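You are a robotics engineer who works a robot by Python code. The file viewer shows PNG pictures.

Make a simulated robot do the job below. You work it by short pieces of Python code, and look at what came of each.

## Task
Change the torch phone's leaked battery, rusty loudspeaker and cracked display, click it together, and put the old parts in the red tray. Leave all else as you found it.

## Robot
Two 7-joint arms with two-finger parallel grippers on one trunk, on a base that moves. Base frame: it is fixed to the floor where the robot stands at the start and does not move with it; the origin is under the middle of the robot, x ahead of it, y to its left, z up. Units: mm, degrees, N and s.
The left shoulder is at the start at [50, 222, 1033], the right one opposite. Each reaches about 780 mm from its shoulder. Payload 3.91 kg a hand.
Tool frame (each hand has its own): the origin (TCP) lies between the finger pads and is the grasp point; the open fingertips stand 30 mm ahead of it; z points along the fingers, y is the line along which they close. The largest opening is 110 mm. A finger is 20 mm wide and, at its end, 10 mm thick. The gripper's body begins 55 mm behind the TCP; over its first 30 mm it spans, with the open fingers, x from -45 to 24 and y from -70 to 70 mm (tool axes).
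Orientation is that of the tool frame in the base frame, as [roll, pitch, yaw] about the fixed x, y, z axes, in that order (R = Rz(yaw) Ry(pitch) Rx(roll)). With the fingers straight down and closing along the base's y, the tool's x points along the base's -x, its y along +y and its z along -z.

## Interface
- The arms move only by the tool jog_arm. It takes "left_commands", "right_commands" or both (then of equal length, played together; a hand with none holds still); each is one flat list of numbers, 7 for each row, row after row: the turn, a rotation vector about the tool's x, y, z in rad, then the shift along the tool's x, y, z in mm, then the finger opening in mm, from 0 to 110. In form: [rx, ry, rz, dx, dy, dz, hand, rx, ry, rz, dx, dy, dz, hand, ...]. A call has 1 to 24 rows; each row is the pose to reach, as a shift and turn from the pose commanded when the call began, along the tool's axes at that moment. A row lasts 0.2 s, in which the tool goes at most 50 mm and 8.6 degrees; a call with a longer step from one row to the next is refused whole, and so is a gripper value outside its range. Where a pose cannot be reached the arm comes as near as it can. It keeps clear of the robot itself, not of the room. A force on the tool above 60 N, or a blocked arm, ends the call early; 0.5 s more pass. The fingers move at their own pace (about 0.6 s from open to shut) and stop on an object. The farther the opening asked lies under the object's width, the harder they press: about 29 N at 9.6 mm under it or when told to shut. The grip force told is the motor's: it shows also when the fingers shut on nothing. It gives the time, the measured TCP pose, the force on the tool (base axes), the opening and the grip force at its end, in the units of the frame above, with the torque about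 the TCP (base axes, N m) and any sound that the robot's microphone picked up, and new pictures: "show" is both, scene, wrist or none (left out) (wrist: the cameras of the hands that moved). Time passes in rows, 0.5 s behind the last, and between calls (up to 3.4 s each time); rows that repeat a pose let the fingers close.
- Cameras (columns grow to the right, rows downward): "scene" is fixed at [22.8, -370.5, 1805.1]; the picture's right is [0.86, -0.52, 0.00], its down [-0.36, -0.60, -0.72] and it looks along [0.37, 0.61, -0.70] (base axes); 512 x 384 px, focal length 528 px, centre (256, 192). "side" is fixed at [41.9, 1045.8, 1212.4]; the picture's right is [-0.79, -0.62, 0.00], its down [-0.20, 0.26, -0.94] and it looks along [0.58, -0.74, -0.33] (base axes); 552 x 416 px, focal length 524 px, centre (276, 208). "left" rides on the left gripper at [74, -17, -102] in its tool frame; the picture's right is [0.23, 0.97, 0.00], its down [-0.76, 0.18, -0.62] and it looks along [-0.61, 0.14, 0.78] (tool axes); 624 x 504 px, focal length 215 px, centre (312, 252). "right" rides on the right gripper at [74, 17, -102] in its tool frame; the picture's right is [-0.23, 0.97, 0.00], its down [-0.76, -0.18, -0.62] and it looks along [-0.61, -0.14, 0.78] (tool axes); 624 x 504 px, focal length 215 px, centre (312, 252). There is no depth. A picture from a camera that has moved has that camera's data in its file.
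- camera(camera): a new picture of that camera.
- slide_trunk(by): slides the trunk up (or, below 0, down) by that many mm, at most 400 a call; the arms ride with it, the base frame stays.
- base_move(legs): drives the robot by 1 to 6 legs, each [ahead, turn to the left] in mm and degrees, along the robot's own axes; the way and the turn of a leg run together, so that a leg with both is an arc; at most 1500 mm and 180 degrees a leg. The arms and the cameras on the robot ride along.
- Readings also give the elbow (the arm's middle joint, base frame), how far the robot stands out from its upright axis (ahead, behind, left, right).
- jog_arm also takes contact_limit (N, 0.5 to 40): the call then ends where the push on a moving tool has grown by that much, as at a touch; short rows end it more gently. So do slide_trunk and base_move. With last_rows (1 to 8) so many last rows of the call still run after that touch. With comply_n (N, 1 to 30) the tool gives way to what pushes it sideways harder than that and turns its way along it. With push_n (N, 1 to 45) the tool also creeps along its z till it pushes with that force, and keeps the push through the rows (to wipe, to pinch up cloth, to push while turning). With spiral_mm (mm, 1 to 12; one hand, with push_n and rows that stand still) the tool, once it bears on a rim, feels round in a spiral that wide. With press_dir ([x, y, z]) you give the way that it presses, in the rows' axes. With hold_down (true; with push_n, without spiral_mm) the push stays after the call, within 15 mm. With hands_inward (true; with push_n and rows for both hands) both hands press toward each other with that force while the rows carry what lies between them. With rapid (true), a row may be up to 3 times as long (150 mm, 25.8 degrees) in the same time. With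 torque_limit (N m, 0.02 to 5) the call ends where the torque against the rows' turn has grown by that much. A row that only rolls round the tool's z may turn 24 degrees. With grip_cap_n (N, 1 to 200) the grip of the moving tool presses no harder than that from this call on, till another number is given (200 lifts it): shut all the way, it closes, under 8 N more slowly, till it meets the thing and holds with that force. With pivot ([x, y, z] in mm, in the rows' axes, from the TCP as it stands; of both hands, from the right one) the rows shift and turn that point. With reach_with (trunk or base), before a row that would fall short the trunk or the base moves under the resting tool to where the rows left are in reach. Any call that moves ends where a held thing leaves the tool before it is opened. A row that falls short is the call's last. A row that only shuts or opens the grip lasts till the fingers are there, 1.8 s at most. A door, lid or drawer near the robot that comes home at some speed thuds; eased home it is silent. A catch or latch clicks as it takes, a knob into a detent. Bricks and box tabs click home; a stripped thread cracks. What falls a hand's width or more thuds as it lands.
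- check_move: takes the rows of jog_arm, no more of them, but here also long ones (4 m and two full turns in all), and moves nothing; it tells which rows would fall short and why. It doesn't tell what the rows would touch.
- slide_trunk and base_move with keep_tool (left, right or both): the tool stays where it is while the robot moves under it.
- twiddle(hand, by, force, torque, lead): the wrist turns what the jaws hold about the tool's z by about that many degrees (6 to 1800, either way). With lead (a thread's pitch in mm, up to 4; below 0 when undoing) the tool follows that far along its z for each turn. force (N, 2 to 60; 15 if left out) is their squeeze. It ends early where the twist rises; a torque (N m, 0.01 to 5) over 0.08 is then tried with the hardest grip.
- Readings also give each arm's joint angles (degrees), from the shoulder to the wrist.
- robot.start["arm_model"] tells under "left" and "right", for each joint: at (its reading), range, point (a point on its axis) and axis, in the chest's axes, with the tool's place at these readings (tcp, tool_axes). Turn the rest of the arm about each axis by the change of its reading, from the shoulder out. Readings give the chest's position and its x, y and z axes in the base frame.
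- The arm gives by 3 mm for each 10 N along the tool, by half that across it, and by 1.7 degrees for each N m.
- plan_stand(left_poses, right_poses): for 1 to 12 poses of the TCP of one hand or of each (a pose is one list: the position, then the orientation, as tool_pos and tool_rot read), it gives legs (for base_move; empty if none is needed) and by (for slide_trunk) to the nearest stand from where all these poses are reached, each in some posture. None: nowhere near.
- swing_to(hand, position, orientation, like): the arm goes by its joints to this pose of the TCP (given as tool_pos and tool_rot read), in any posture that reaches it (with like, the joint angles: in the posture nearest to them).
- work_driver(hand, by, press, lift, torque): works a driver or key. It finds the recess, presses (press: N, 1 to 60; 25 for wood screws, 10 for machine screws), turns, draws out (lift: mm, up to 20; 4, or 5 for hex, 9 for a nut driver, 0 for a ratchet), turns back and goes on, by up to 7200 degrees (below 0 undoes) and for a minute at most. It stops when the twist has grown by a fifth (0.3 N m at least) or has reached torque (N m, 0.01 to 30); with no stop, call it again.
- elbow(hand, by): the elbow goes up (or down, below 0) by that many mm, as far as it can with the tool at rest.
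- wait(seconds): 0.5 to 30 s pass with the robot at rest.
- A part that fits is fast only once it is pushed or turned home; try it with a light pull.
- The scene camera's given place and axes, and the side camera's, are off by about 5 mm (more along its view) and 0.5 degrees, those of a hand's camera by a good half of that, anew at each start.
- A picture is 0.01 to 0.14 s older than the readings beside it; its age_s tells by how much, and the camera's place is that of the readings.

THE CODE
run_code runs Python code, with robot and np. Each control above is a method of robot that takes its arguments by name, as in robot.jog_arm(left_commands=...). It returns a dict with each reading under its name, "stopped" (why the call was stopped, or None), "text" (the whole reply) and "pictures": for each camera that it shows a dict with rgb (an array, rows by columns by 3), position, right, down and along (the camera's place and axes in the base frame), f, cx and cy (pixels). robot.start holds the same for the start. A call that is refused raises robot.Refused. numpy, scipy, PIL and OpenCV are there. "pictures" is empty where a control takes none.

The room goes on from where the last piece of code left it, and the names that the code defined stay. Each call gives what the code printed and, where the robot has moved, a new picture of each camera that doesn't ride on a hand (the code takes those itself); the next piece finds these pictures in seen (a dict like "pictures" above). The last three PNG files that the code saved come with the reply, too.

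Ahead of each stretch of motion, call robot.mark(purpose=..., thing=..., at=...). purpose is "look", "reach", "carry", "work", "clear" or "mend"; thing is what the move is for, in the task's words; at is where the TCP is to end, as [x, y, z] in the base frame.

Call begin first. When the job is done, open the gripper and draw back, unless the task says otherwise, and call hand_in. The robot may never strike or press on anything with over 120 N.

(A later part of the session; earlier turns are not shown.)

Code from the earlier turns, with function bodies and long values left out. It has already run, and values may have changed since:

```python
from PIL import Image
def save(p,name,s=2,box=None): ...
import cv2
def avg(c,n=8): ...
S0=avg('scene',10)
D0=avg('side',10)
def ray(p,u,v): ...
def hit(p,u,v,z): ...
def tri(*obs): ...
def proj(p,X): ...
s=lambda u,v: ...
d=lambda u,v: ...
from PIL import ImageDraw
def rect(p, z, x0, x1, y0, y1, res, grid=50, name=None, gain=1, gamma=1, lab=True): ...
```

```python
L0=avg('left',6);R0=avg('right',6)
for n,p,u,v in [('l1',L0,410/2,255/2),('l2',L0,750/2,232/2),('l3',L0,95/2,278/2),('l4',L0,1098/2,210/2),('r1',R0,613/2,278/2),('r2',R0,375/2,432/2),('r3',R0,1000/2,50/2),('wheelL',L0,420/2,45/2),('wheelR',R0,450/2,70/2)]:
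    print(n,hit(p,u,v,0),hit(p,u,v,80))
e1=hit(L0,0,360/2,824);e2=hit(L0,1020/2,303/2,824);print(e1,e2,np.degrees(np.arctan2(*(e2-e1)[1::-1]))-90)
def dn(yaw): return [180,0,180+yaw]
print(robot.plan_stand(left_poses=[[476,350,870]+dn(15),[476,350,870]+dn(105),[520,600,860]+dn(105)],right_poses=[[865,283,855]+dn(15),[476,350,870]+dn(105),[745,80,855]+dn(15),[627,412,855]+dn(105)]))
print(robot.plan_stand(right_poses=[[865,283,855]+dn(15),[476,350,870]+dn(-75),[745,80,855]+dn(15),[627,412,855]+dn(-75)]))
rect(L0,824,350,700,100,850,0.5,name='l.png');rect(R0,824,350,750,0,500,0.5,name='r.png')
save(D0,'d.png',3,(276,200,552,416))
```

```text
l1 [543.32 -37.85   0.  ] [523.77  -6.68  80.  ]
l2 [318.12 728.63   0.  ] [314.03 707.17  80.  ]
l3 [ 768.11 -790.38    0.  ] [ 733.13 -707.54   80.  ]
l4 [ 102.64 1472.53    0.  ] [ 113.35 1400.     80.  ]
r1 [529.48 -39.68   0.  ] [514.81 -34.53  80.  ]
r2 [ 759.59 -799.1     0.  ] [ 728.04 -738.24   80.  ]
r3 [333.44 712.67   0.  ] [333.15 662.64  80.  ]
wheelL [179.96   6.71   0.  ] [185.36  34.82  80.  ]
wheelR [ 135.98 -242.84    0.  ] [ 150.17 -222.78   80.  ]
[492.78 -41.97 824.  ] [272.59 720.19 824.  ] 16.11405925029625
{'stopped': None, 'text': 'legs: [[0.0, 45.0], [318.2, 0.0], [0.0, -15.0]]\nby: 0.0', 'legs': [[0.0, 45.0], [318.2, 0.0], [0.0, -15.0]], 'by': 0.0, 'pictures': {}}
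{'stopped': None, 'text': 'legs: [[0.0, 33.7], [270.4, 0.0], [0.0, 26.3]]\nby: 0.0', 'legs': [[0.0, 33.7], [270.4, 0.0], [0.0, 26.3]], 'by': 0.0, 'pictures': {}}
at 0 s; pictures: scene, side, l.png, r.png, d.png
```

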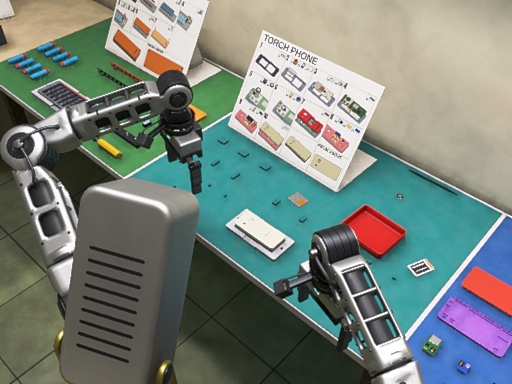

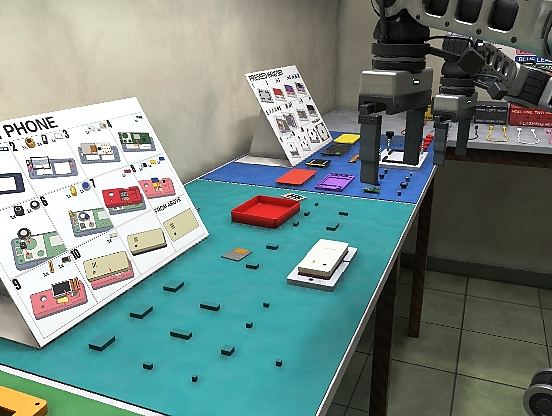

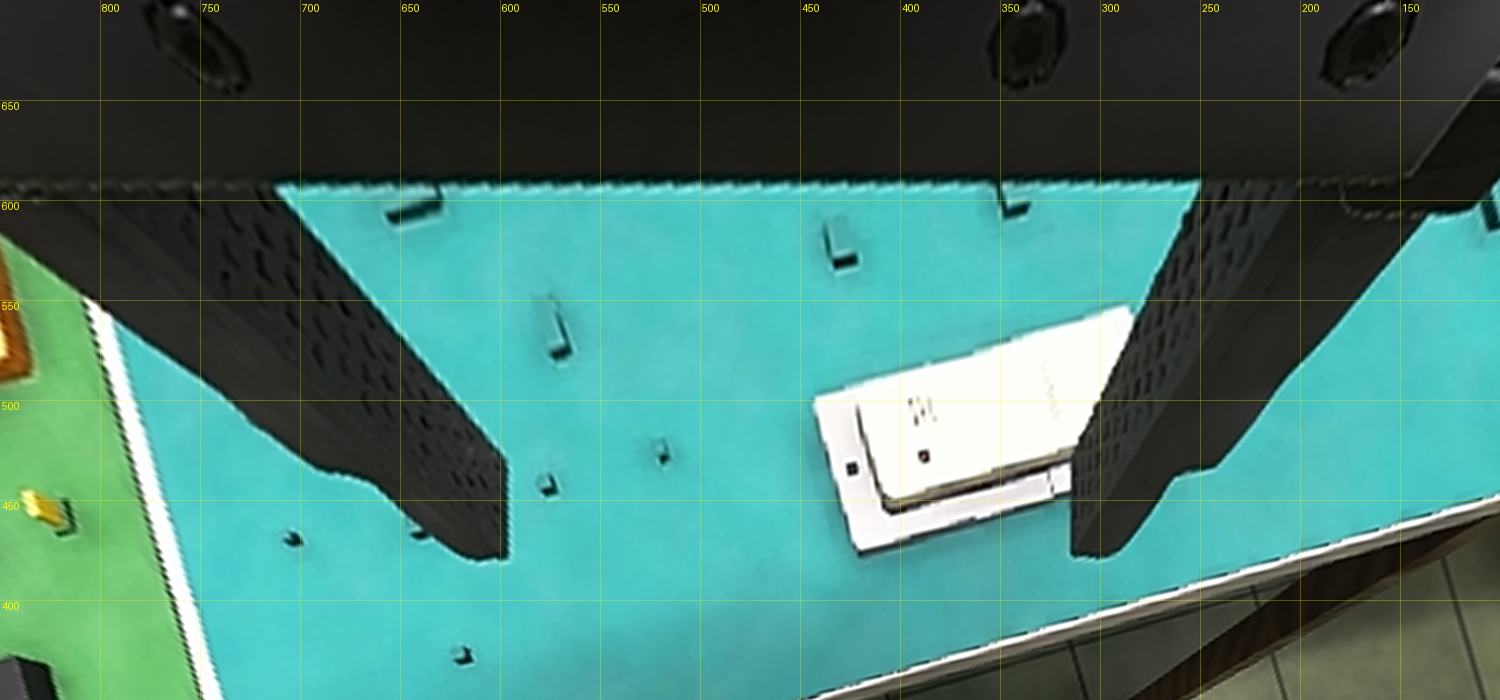

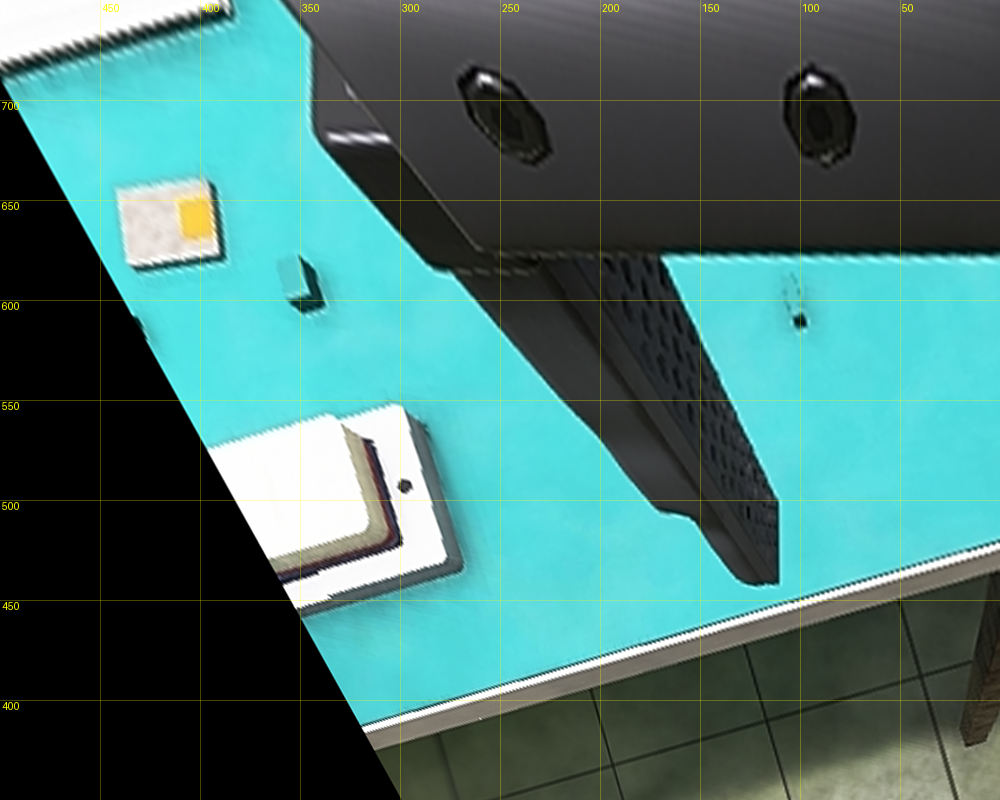

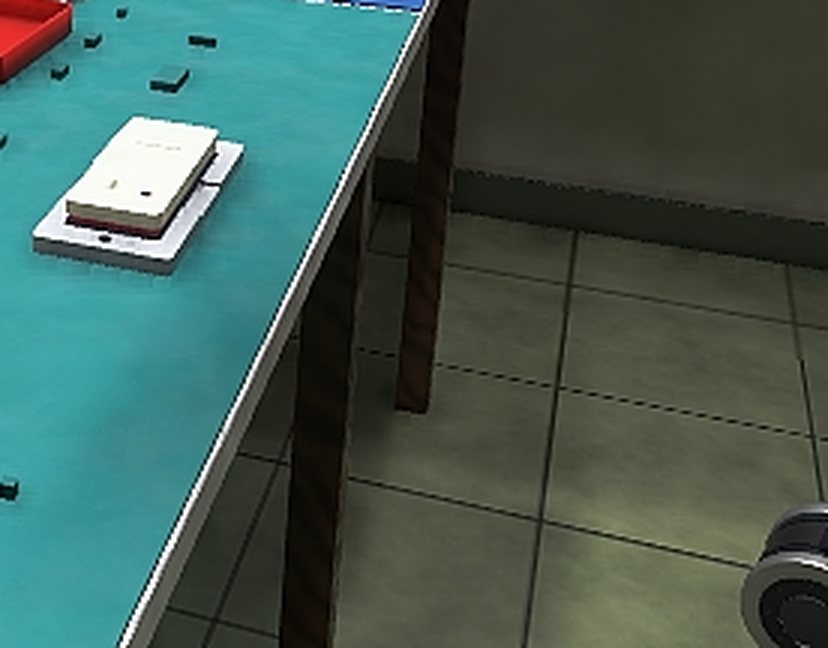

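```python
print(tri((L0,200,8),(R0,224,15),(D0,548,392)))
def sim(legs,x=0,y=0,h=0):
    for d_,t in legs:
        t=np.radians(t)
        c=d_ if abs(t)<1e-9 else d_*np.sin(t/2)/(t/2)
        x+=c*np.cos(h+t/2);y+=c*np.sin(h+t/2);h+=t
    return x,y,np.degrees(h)
from scipy.optimize import fsolve,least_squares
a=fsolve(lambda a:np.array(sim([[40,a[0]],[a[1],0],[40,26-a[0]]])[:2])-[203,253],[55,250])
legs=[[40,float(a[0])],[float(a[1]),0],[40,float(26-a[0])]];print(legs)
robot.mark(purpose='reach',thing='torch phone',at=[558,445,990])
r=robot.base_move(legs=legs);print(r['text'])
R1=avg('right',6);L1=avg('left',6)
save(R1,'r.png',2);save(L1,'l.png',2)
```

```text
(array([179.15,  -3.42, 455.33]), [140.43, 111.96, 43.76])
[[40, 56.28862327916344], [251.09153343271993, 0], [40, -30.28862327916344]]
time: 6.1
left_tool_pos: [321.3, 785.2, 1062.1]
left_tool_rot: [180.0, 0.0, -154.8]
left_contact_force: [0.2, -0.1, 0.2]
left_wrist_torque: [0.04, 0.0, -0.02]
left_gripper_width: 110.1
left_grip_force: 0.1
left_joint angles: [5.8, 119.9, 11.2, 97.9, 122.6, -101.2, 12.7]
left_elbow: [50.6, 707.0, 1185.1]
right_tool_pos: [564.9, 438.2, 988.8]
right_tool_rot: [-179.9, 0.1, -154.9]
right_contact_force: [0.2, 0.1, -0.9]
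right_wrist_torque: [0.01, -0.02, -0.02]
right_gripper_width: 110.0
right_grip_force: 0.0
right_joint angles: [99.3, 9.5, -73.4, 87.8, -81.0, 108.3, -98.8]
right_elbow: [622.4, 168.4, 1087.6]
trunk travel left (down, up): [-275.0, 207.0]
robot x, y, heading: [204.4, 252.1, 25.2]
stands out: [448.0, 293.0, 545.0, 314.0]
chest position: [207.1, 253.6, 1033.4]
chest axes: [[0.9043, 0.427, 0.0], [-0.427, 0.9043, 0.0], [0.0, 0.0, 1.0]]
at 6 s; pictures: scene, side, r.png, l.png
```

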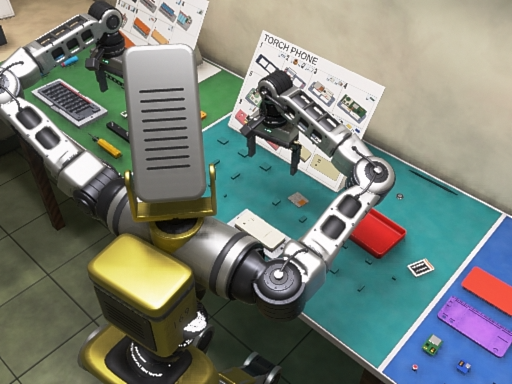

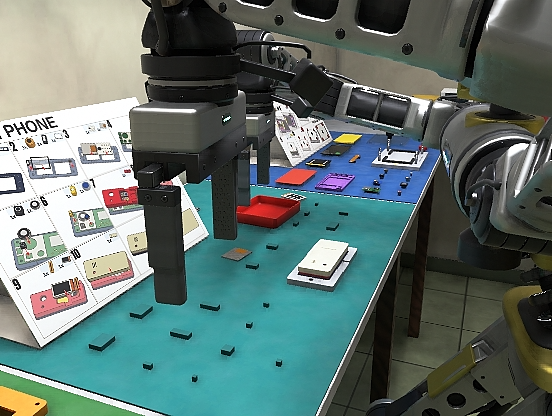

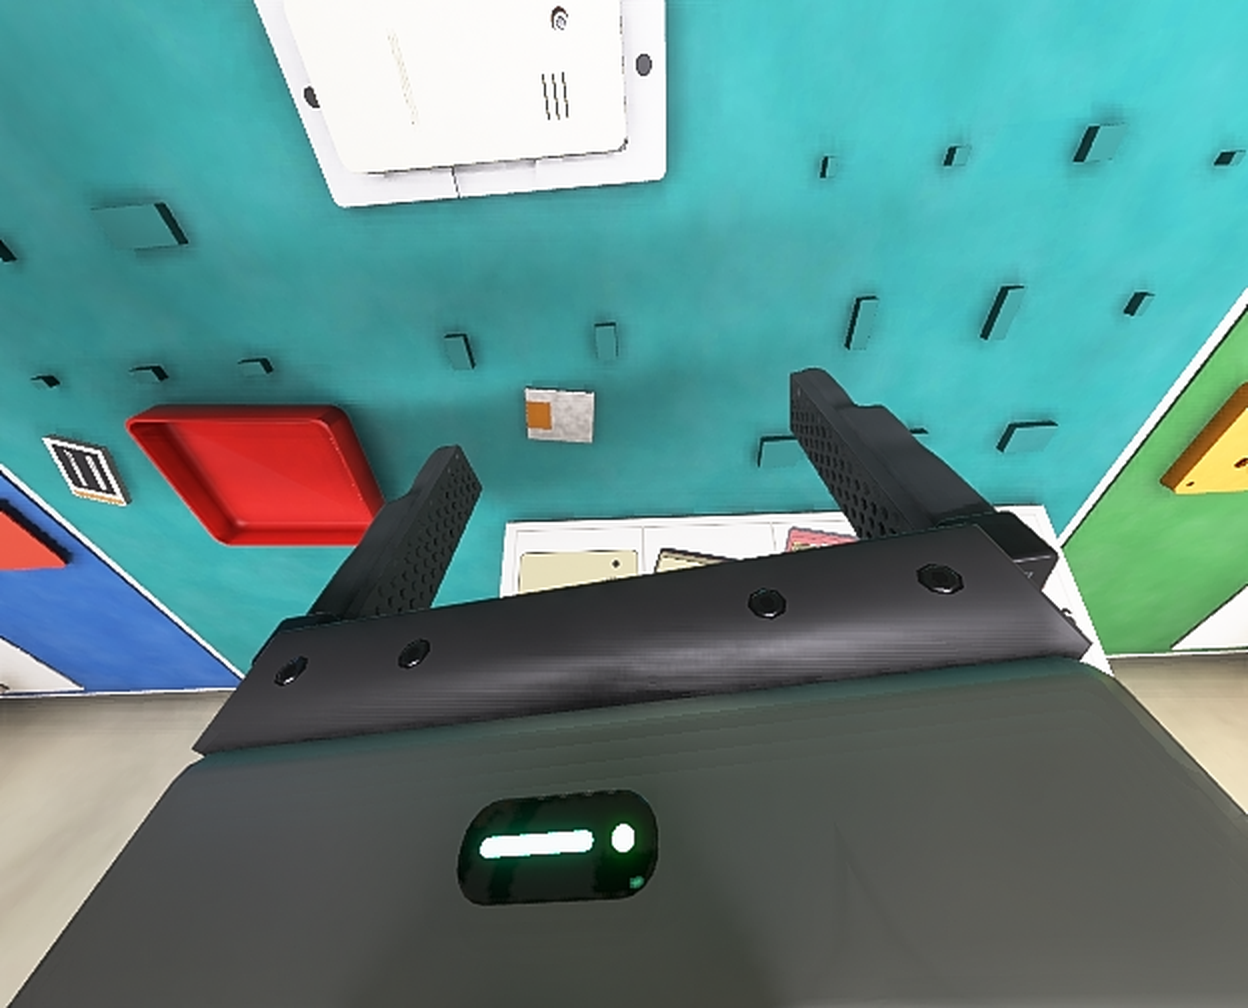

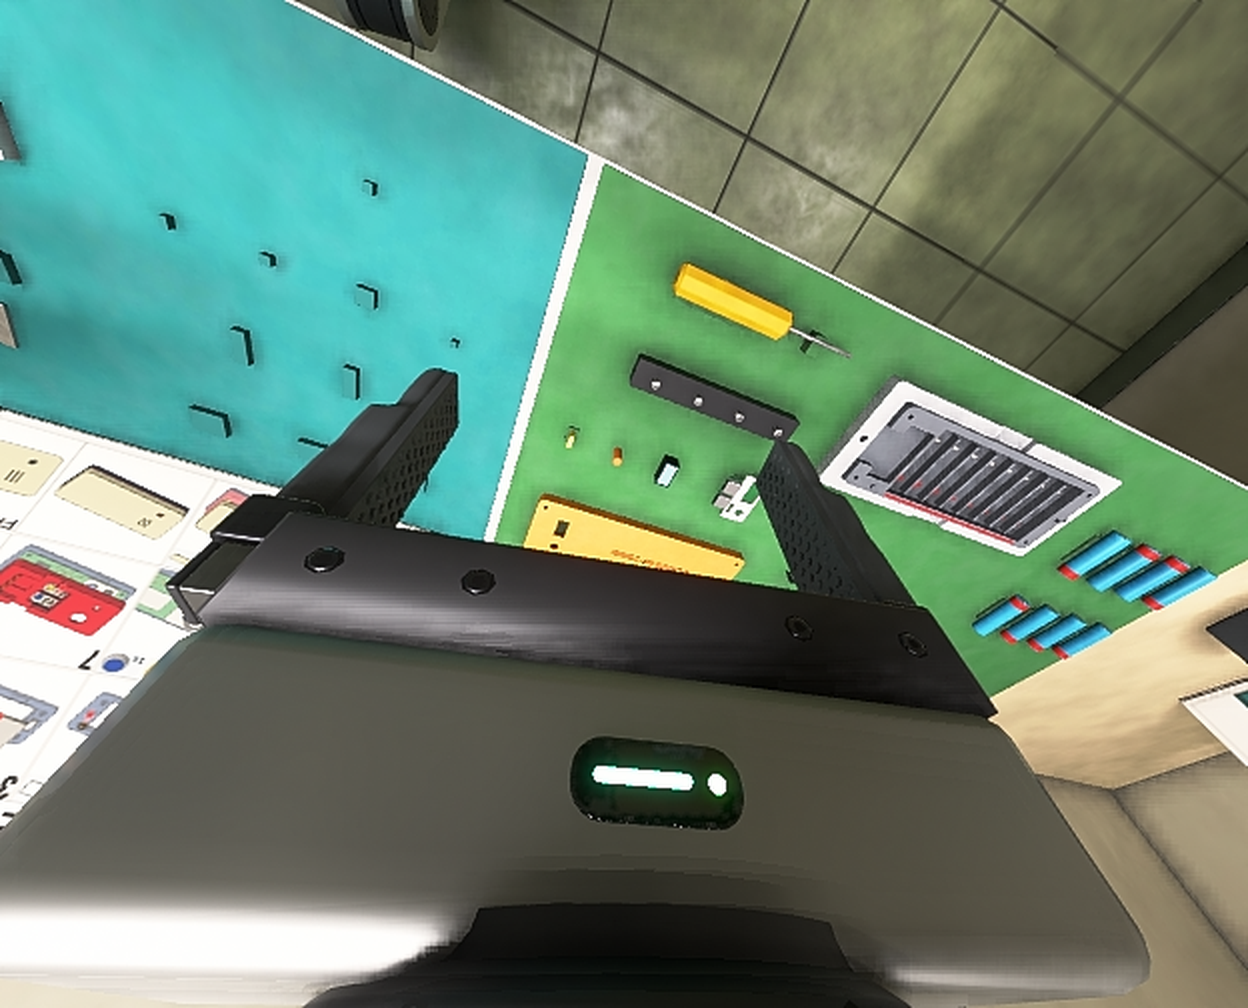

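```python
def zoom(p,box,s,name,gain=1,gamma=1,step=10,pts=None,lines=None,interp=Image.BICUBIC):
    a=np.asarray(p['rgb'],float); a=255*np.clip(a*gain/255,0,1)**gamma
    im=Image.fromarray(a.astype(np.uint8)).crop(box); im=im.resize((int(im.width*s),int(im.height*s)),interp)
    dr=ImageDraw.Draw(im,'RGBA')
    if step:
        for u in range(int(np.ceil(box[0]/step)*step),box[2],step):
            c=(u-box[0])*s;dr.line([(c,0),(c,8)],fill=(255,0,255,255));dr.text((c+2,8),str(u),fill=(255,0,255,255))
        for v in range(int(np.ceil(box[1]/step)*step),box[3],step):
            c=(v-box[1])*s;dr.line([(0,c),(8,c)],fill=(255,0,255,255));dr.text((10,c-4),str(v),fill=(255,0,255,255))
    T=lambda q:((q[0]-box[0])*s,(q[1]-box[1])*s)
    if pts is not None:
        for q in proj(p,np.array(pts)):
            x,y=T(q);dr.line([(x-5,y),(x+5,y)],fill=(255,0,255,255));dr.line([(x,y-5),(x,y+5)],fill=(255,0,255,255))
    if lines is not None:
        for l in lines: dr.line([T(q) for q in proj(p,np.array(l))],fill=(255,0,255,200))
    im.save(name)
zoom(R1,(120,0,350,230),6,'r.png',gamma=2)
zoom(R0,(500,100,624,280),7,'r0.png',gamma=2)
zoom(D0,(210,225,370,300),9,'d.png',gamma=1.5)
```

```text
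at 6 s; pictures: r.png, r0.png, d.png
```

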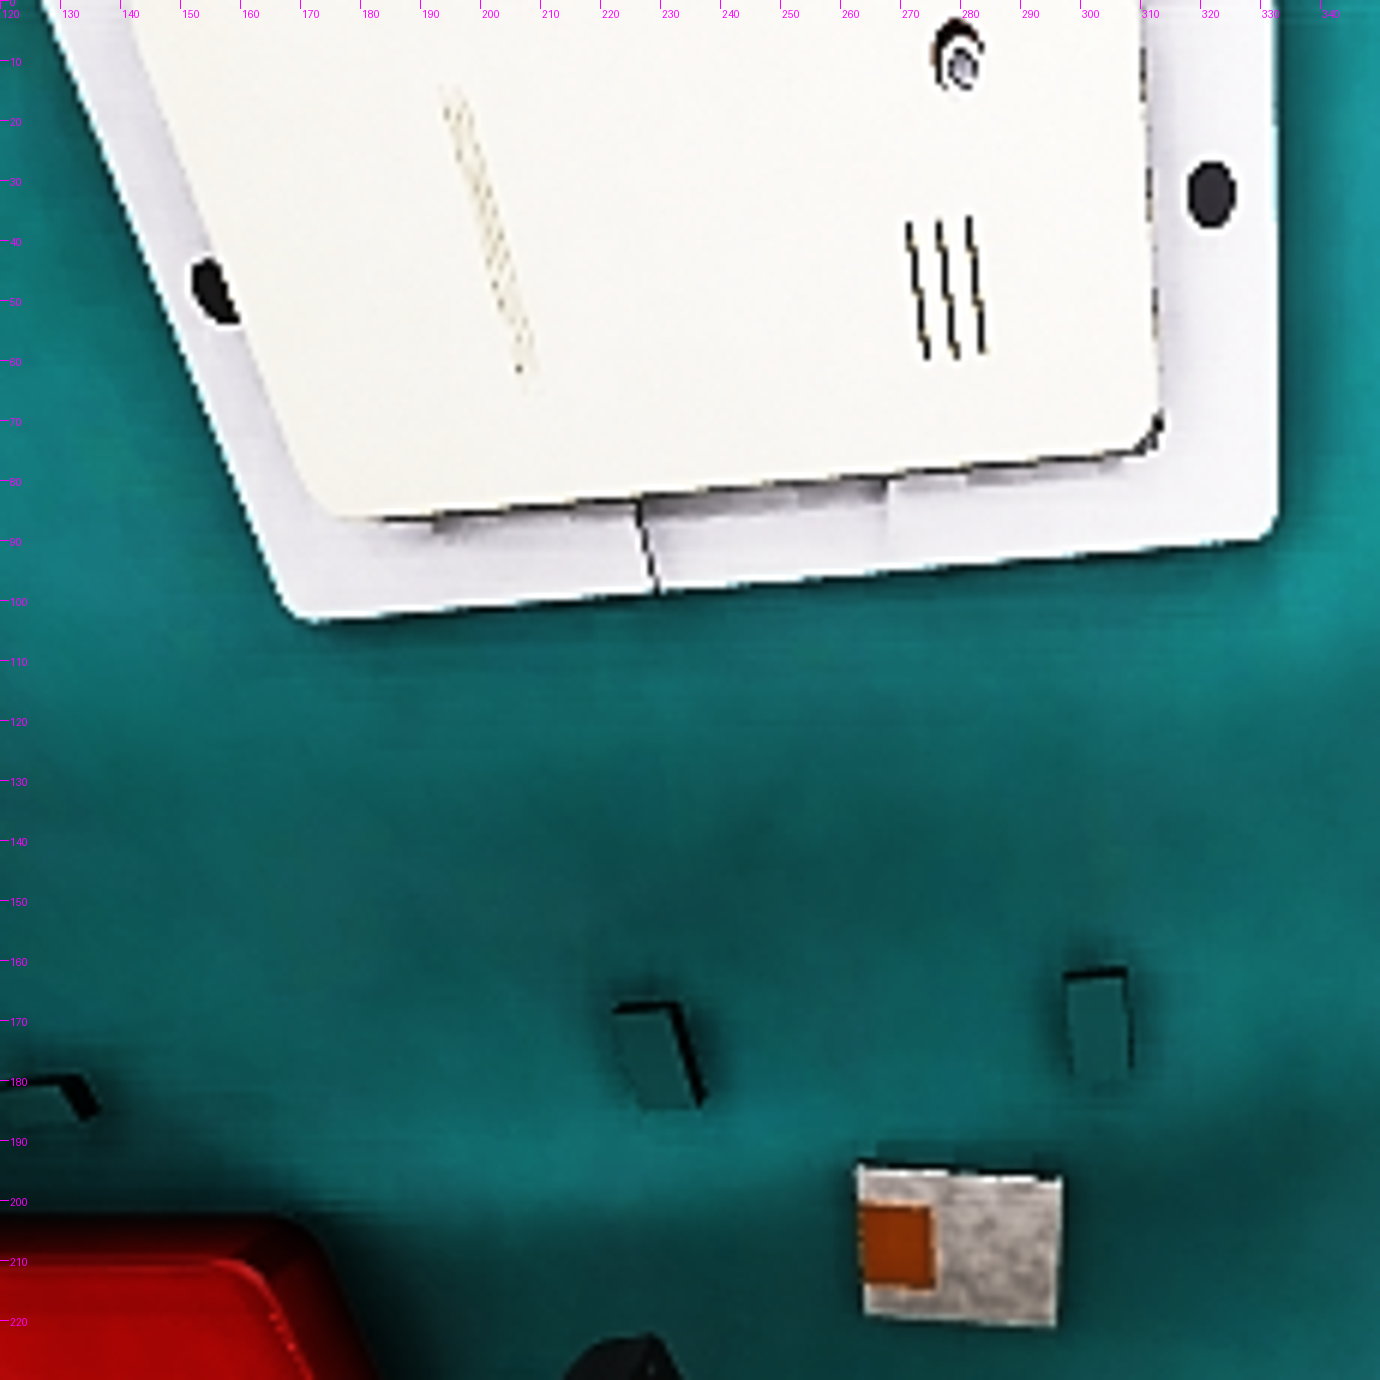

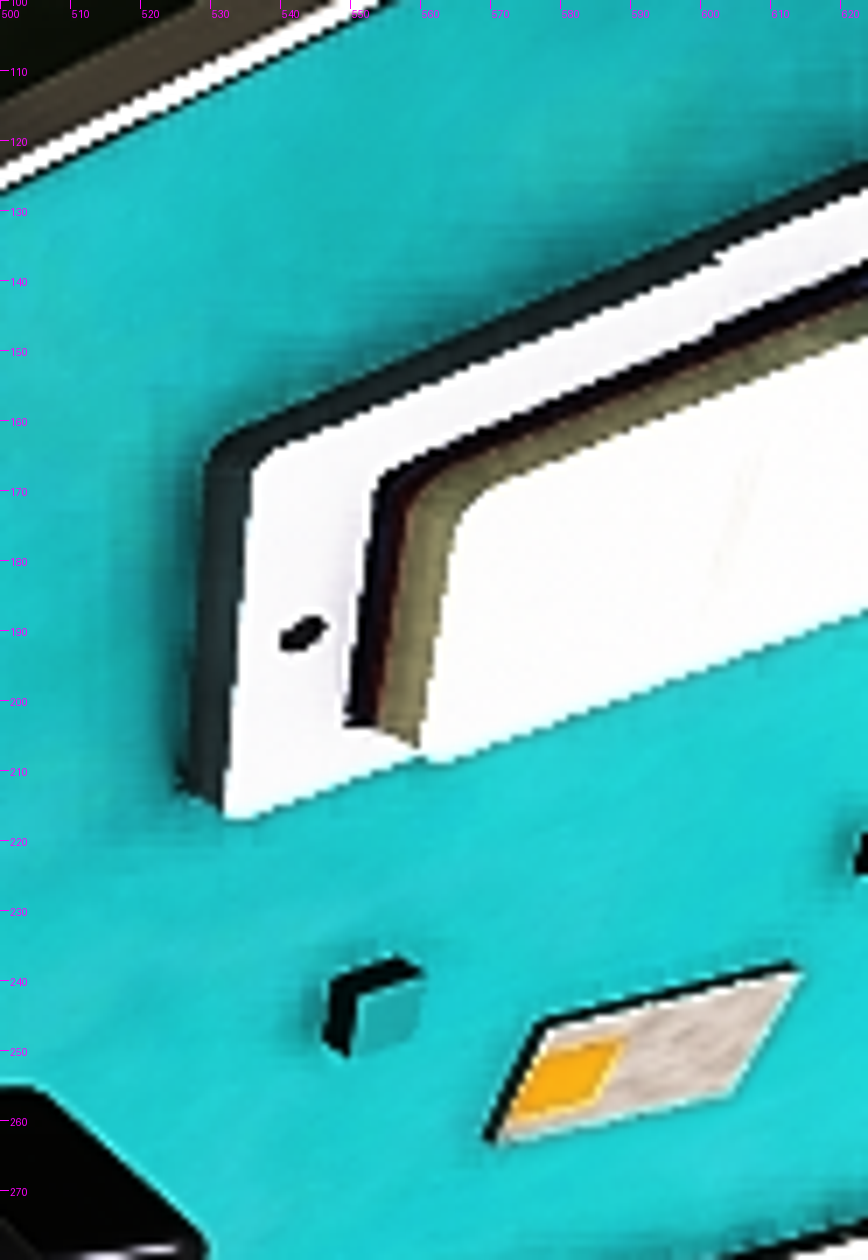

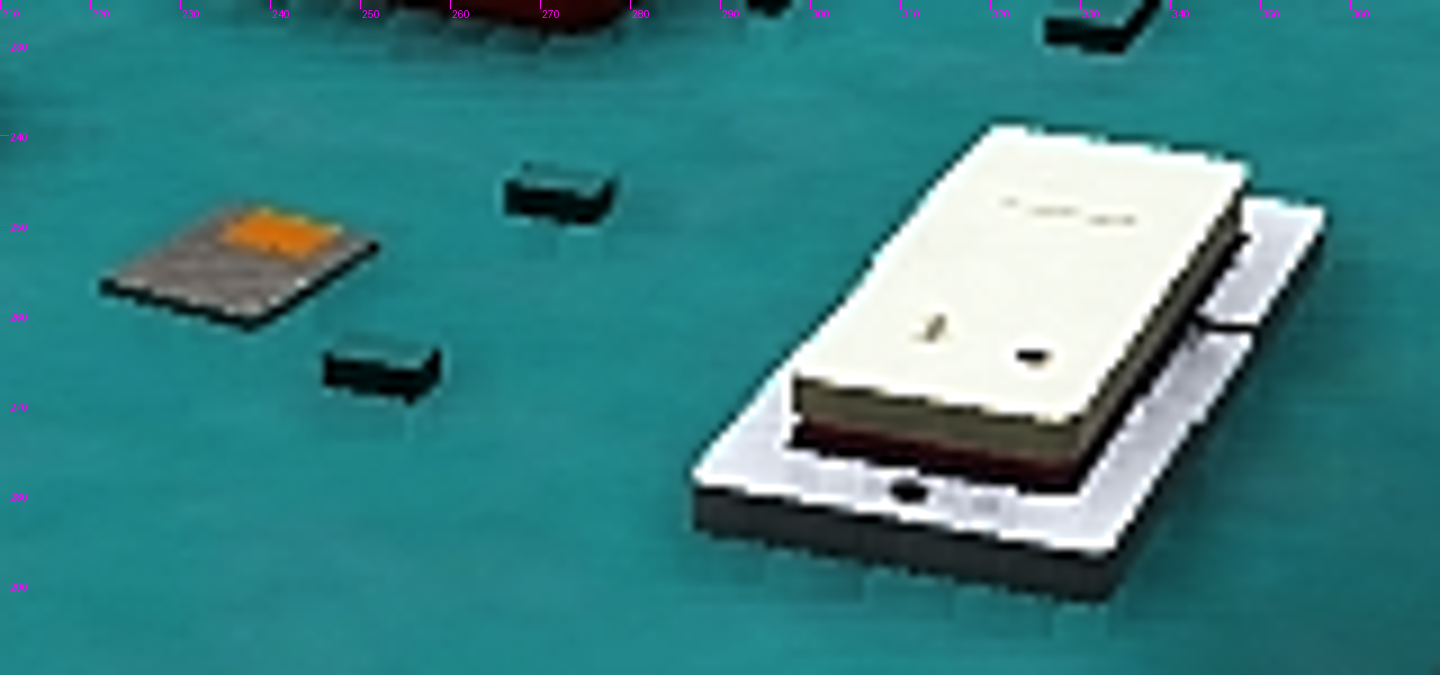

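```python
from scipy.spatial.transform import Rotation as Rot
def Rm(rot): return Rot.from_euler('xyz',rot,degrees=True).as_matrix()
c=robot.camera(camera='right');print(c.keys());print(c['text'])
print(r['right_tool_pos'],r['right_tool_rot'])
for h,p,rd in [('right',R0,robot.start),('right',R1,r),('left',L0,robot.start),('left',L1,r)]:
    Rt=Rm(rd[h+'_tool_rot']);t=np.array(rd[h+'_tool_pos'])
    print(h,p['position'],Rt.T@(p['position']-t),np.round(Rt.T@p['right'],4).tolist(),np.round(Rt.T@p['down'],4).tolist(),np.round(Rt.T@p['along'],4).tolist())
for i in range(3):
    q=robot.camera(camera='right')['pictures']['right'];print(q['position'].tolist(),q['along'].tolist(),q['age_s'])
print('screwR',tri((R1,155.8,48.5),(R0,543.3,190.5)))
print('screwL',tri((R1,321.9,32.3),(D0,311,279.4)))
print('disp',tri((R1,263,194),(R0,578.3,246.6)),tri((R1,297,196.5),(R0,614.6,238.8)),tri((R1,296,221),(R0,604.5,256.3)),tri((R1,264,218.7),(R0,570.6,263.3)))
```

```text
dict_keys(['stopped', 'text', 'taken', 'pictures'])
taken
[564.9, 438.2, 988.8] [-179.9, 0.1, -154.9]
right [ 329.5   30.6 1090.7] [  74.05   16.93 -100.27] [-0.2293, 0.9733, -0.0024] [-0.7587, -0.1802, -0.626] [-0.6098, -0.1417, 0.7798]
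right [ 492.2  421.3 1092.9] [  72.82   15.35 -104.25] [-0.2251, 0.9744, -0.0008] [-0.7626, -0.1767, -0.6224] [-0.6065, -0.1395, 0.7827]
left [ 258.6  416.1 1165.1] [  73.51  -15.97 -102.77] [0.2241, 0.9745, -0.0002] [-0.7605, 0.1748, -0.6253] [-0.6094, 0.1403, 0.7803]
left [ 262.1  739.5 1163.9] [  73.02  -16.14 -101.8 ] [0.2284, 0.9736, -0.0009] [-0.7608, 0.1779, -0.6242] [-0.6075, 0.1433, 0.7813]
[492.2, 421.3, 1092.9] [0.6102, 0.1303, -0.7814] 0.043
[492.2, 421.3, 1092.9] [0.6102, 0.1303, -0.7814] 0.043
[492.2, 421.3, 1092.9] [0.6102, 0.1303, -0.7814] 0.043
screwR (array([498.86, 284.43, 836.94]), [0.72, 0.72])
screwL (array([459.22, 422.89, 831.5 ]), [0.28, 0.28])
disp (array([617.37, 383.44, 828.9 ]), [0.42, 0.42]) (array([611.38, 426.84, 829.99]), [0.09, 0.09]) (array([646.99, 431.61, 830.69]), [0.34, 0.34]) (array([652.67, 387.61, 830.19]), [0.64, 0.64])
at 6 s; pictures: none, as the robot has not moved
```

```python
def orth(M):
    U,_,V=np.linalg.svd(M);return U@V
MOUNT={}
for h,sg,lst in [('right',1,[(R0,robot.start),(R1,r)]),('left',-1,[(L0,robot.start),(L1,r)])]:
    M=np.mean([Rm(rd[h+'_tool_rot']).T@np.stack([p['right'],p['down'],p['along']],1) for p,rd in lst],0)
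    MOUNT[h]=(np.array([74.,17*sg,-102]),orth(M));print(h,MOUNT[h][1].T.round(4).tolist())
def toolcam(h,p):
    t,M=MOUNT[h];q=dict(p);q.update(position=t,right=M[:,0],down=M[:,1],along=M[:,2]);return q
def fl(w):
    L=[]
    for s_ in(1,-1):
        y=s_*w/2;y2=s_*(w/2+10)
        L+=[[[10,y,-20],[10,y,30],[-10,y,30],[-10,y,-20]],[[10,y,30],[10,y2,30],[10,y2,0]]]
    return L
zoom(toolcam('left',L1),(180,170,460,290),5,'l.png',gamma=0.6,lines=fl(110))
zoom(toolcam('right',R1),(170,170,460,310),5,'r.png',gamma=0.6,lines=fl(110))
zoom(seen['side'],(120,140,260,320),7,'d.png',gamma=0.7)
```

```text
right [[-0.2272, 0.9739, -0.0016], [-0.7606, -0.1785, -0.6242], [-0.6081, -0.1406, 0.7813]]
left [[0.2263, 0.9741, -0.0006], [-0.7606, 0.1763, -0.6248], [-0.6085, 0.1418, 0.7808]]
at 6 s; pictures: l.png, r.png, d.png
```

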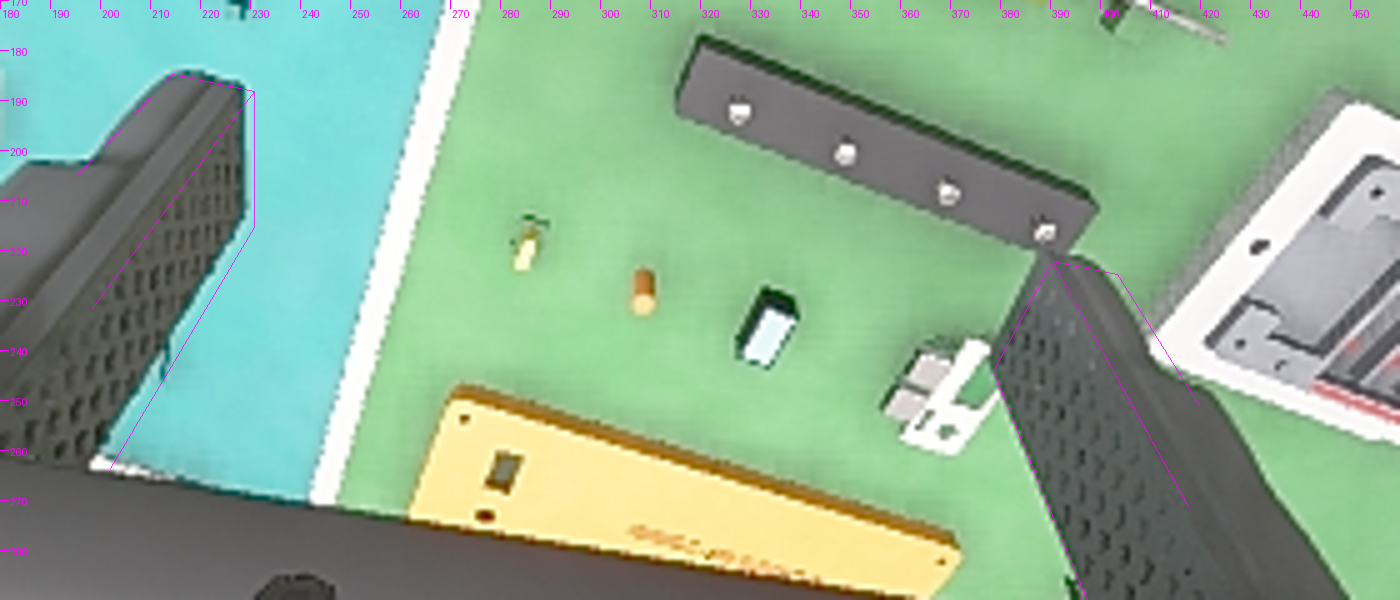

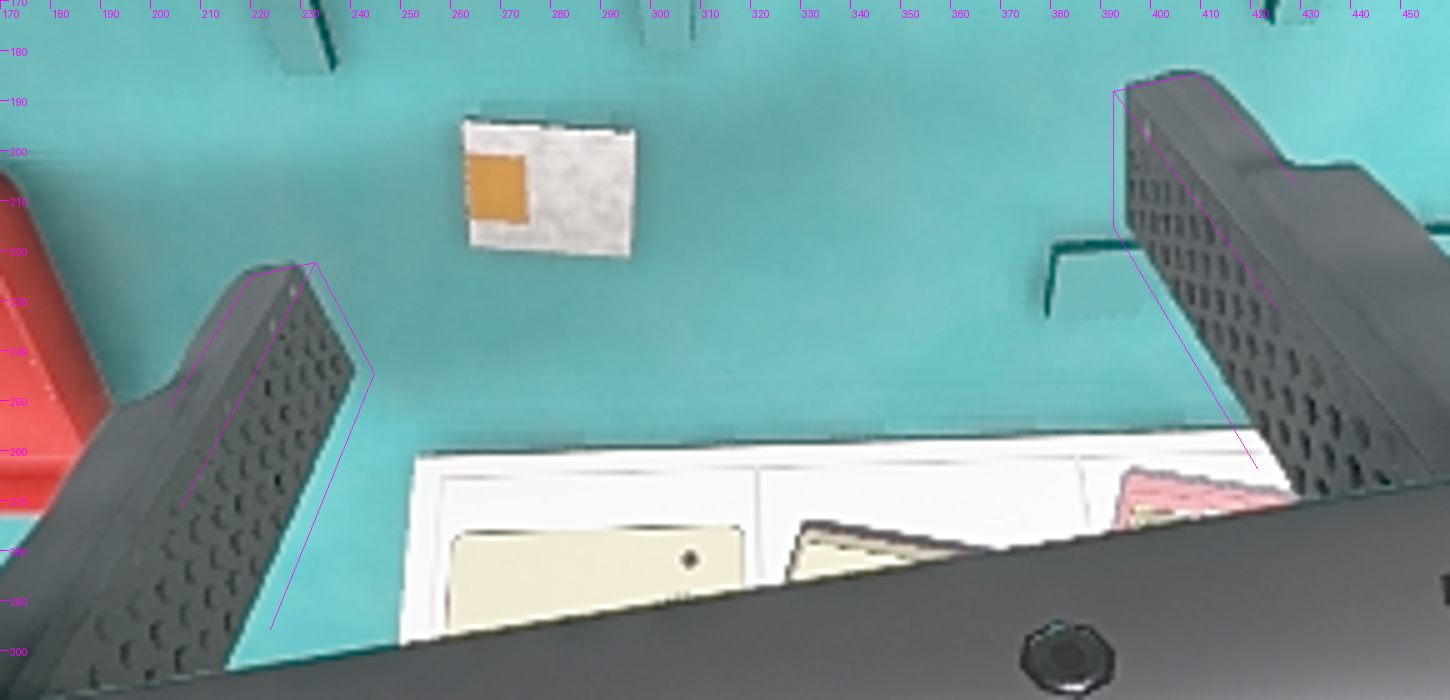

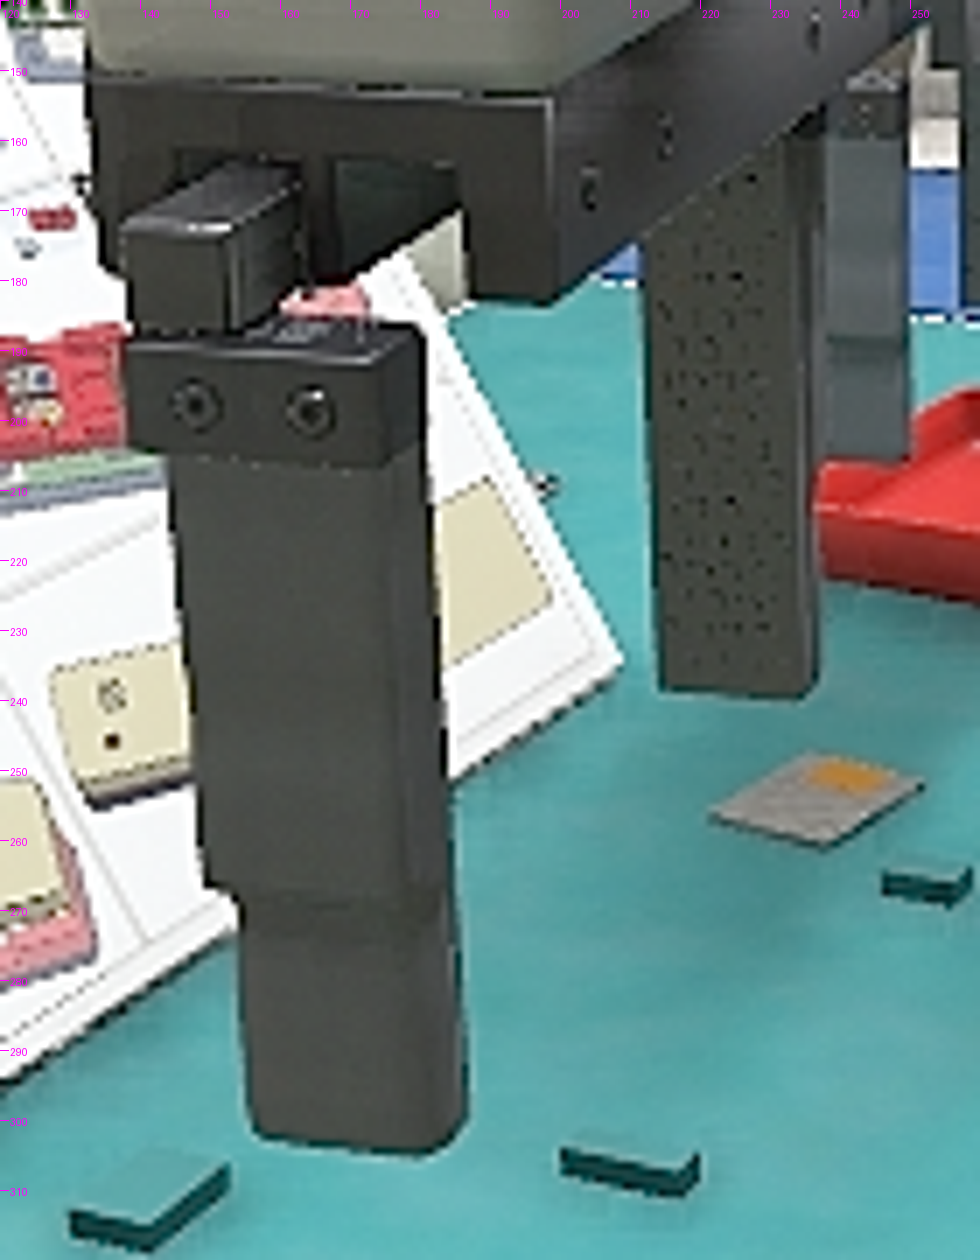

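```python
from scipy.ndimage import map_coordinates
BY=16.0
def B(u,v,z=0):
    a=np.radians(BY);return np.array([u*np.cos(a)-v*np.sin(a),u*np.sin(a)+v*np.cos(a),z])
def UV(X):
    a=np.radians(BY);X=np.asarray(X);return np.array([X[0]*np.cos(a)+X[1]*np.sin(a),-X[0]*np.sin(a)+X[1]*np.cos(a),X[2]])
def rectb(p,z,u0,u1,v0,v1,res,grid=10,name=None,gain=1,gamma=1,fn=None):
    us=np.arange(u1,u0,-res)-res/2; vs=np.arange(v1,v0,-res)-res/2
    U,V=np.meshgrid(us,vs,indexing='ij')
    W=np.moveaxis((fn or B)(U,V,np.full_like(U,z)),0,-1)
    uv=proj(p,W)-0.5
    im=cv2.remap(np.asarray(p['rgb'],np.float32),uv[...,0].astype(np.float32),uv[...,1].astype(np.float32),cv2.INTER_CUBIC)
    im=255*np.clip(im*gain/255,0,1)**gamma
    I=Image.fromarray(im.astype(np.uint8));dr=ImageDraw.Draw(I,'RGBA')
    if grid:
        for x in np.arange(np.ceil(u0/grid)*grid,u1,grid):
            r_=(u1-x)/res;dr.line([(0,r_),(I.width,r_)],fill=(255,0,255,60));dr.text((2,r_),str(int(x)),fill=(255,0,255,255))
        for y in np.arange(np.ceil(v0/grid)*grid,v1,grid):
            c=(v1-y)/res;dr.line([(c,0),(c,I.height)],fill=(255,0,255,60));dr.text((c+2,2),str(int(y)),fill=(255,0,255,255))
    if name:I.save(name)
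    return I
def RY(yaw): return Rm([180,0,180+yaw])
CMD={h:[np.array(r[h+'_tool_pos']),RY(25.2),110.] for h in('left','right')}
def path(h,wps,speed=150,rspeed=35,gs=90):
    # wps: (pos,R or yaw,opening); returns smooth list of absolute poses
    P=[CMD[h][0]];Rs=[CMD[h][1]];G=[CMD[h][2]]
    for p,R_,g in wps:
        P.append(P[-1] if p is None else np.array(p,float));Rs.append(Rs[-1] if R_ is None else (RY(R_) if np.isscalar(R_) else R_));G.append(G[-1] if g is None else g)
    T=[0]
    for i in range(len(P)-1):
        ang=np.degrees(Rot.from_matrix(Rs[i].T@Rs[i+1]).magnitude())
        T.append(T[-1]+max(np.linalg.norm(P[i+1]-P[i])/speed,ang/rspeed,abs(G[i+1]-G[i])/gs,1e-3))
    n=max(1,int(np.ceil(T[-1]/0.2*1.15)))
    out=[]
    for k in range(1,n+1):
        s_=k/n; e=0.13
        if n>=6: s_=(s_*s_/(2*e) if s_<e else (1-e-(1-s_)**2/(2*e) if s_>1-e else s_-e/2))/(1-e)
        t=s_*T[-1];i=min(np.searchsorted(T,t,'right')-1,len(T)-2);a=(t-T[i])/(T[i+1]-T[i])
        out.append((P[i]+a*(P[i+1]-P[i]),Rs[i]@Rot.from_rotvec(a*Rot.from_matrix(Rs[i].T@Rs[i+1]).as_rotvec()).as_matrix(),G[i]+a*(G[i+1]-G[i])))
    return out
def rows(h,poses):
    p0,R0_,_=CMD[h];o=[]
    for p,R_,g in poses:
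        o+=list(Rot.from_matrix(R0_.T@R_).as_rotvec())+list(R0_.T@(p-p0))+[min(110,max(0,g))]
    return [float(x) for x in o]
LOG=[]
def report(rr,hs):
    for h in hs:
        p=np.array(rr[h+'_tool_pos']);e=np.degrees(Rot.from_matrix(Rm(rr[h+'_tool_rot'])@CMD[h][1].T).as_rotvec())
        print(h,'uvz',UV(p),'err',UV(p-CMD[h][0]),'rerr',UV(e),'F',UV(rr[h+'_contact_force']),'T',UV(rr[h+'_wrist_torque']),'w',rr[h+'_gripper_width'],'g',rr[h+'_grip_force'],'J',rr[h+'_joint angles'],'elb',rr[h+'_elbow'])
    std=('time','left_','right_','trunk','robot x','stands','chest')
    ex=[l for l in rr['text'].split('\n') if not l.startswith(std)]
    print('  t',rr['time'],'stopped:',rr['stopped'],ex)
def run(left=None,right=None,quiet=False,**kw):
    global last
    ps={h:list(v) for h,v in(('left',left),('right',right)) if v}
    n=max(len(v) for v in ps.values())
    for v in ps.values(): v+= [v[-1]]*(n-len(v))
    for i in range(0,n,24):
        args={h+'_commands':rows(h,v[i:i+24]) for h,v in ps.items()}
        rr=robot.jog_arm(**args,**kw);last=rr
        for h,v in ps.items():
            q=v[i:i+24][-1];CMD[h]=[q[0].copy(),q[1].copy(),q[2]]
            LOG.append((h,q[0].copy(),q[1].copy(),np.array(rr[h+'_tool_pos']),rr[h+'_tool_rot'],rr['stopped']))
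        if rr['stopped']:
            report(rr,ps)
            for h in ps: CMD[h][0]=np.array(rr[h+'_tool_pos'])
            return rr
    if not quiet: report(rr,ps)
    return rr
def chk(h,wps):
    ps=[(np.array(p,float),RY(y) if np.isscalar(y) else y,g) for p,y,g in wps]
    print(h,robot.check_move(**{h+'_commands':rows(h,ps)})['text'])
rectb(L1,824,440,820,250,760,0.4,50,'l.png')
rectb(R1,848,500,620,110,300,0.15,10,'r.png',gamma=2)
chk('left',[(B(550,400,1000),-40,80),(B(554,205,960),-74,80),(B(554,205,870),-74,80),(B(554,205,920),-74,80),(B(520,375,920),-74,80),(B(520,375,855),-74,80),(B(515,575,920),-74,80),(B(515,575,855),-74,80)])
chk('right',[(B(700,0,980),-6,80),(B(554,205,900),-74,80),(B(554,205,865),-74,80),(B(755,20,920),-40,80),(B(712,236,920),-82,80),(B(712,236,855),-82,80),(B(738,-128,920),-6,80),(B(738,-128,855),-6,80),(B(909,34,900),0,80),(B(909,34,855),0,80)])
```

```text
left left hand would fall short: row 2, 3, 4, 5 (row 2: joint 2 at its end (1 is at the shoulder); short by 112.0 mm and 19.0 degrees; another posture of the arm reaches the last pose; with reach_with the robot looks for a place from which the rows are in reach)
right every row is in reach
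at 6 s; pictures: scene, side, l.png, r.png
```

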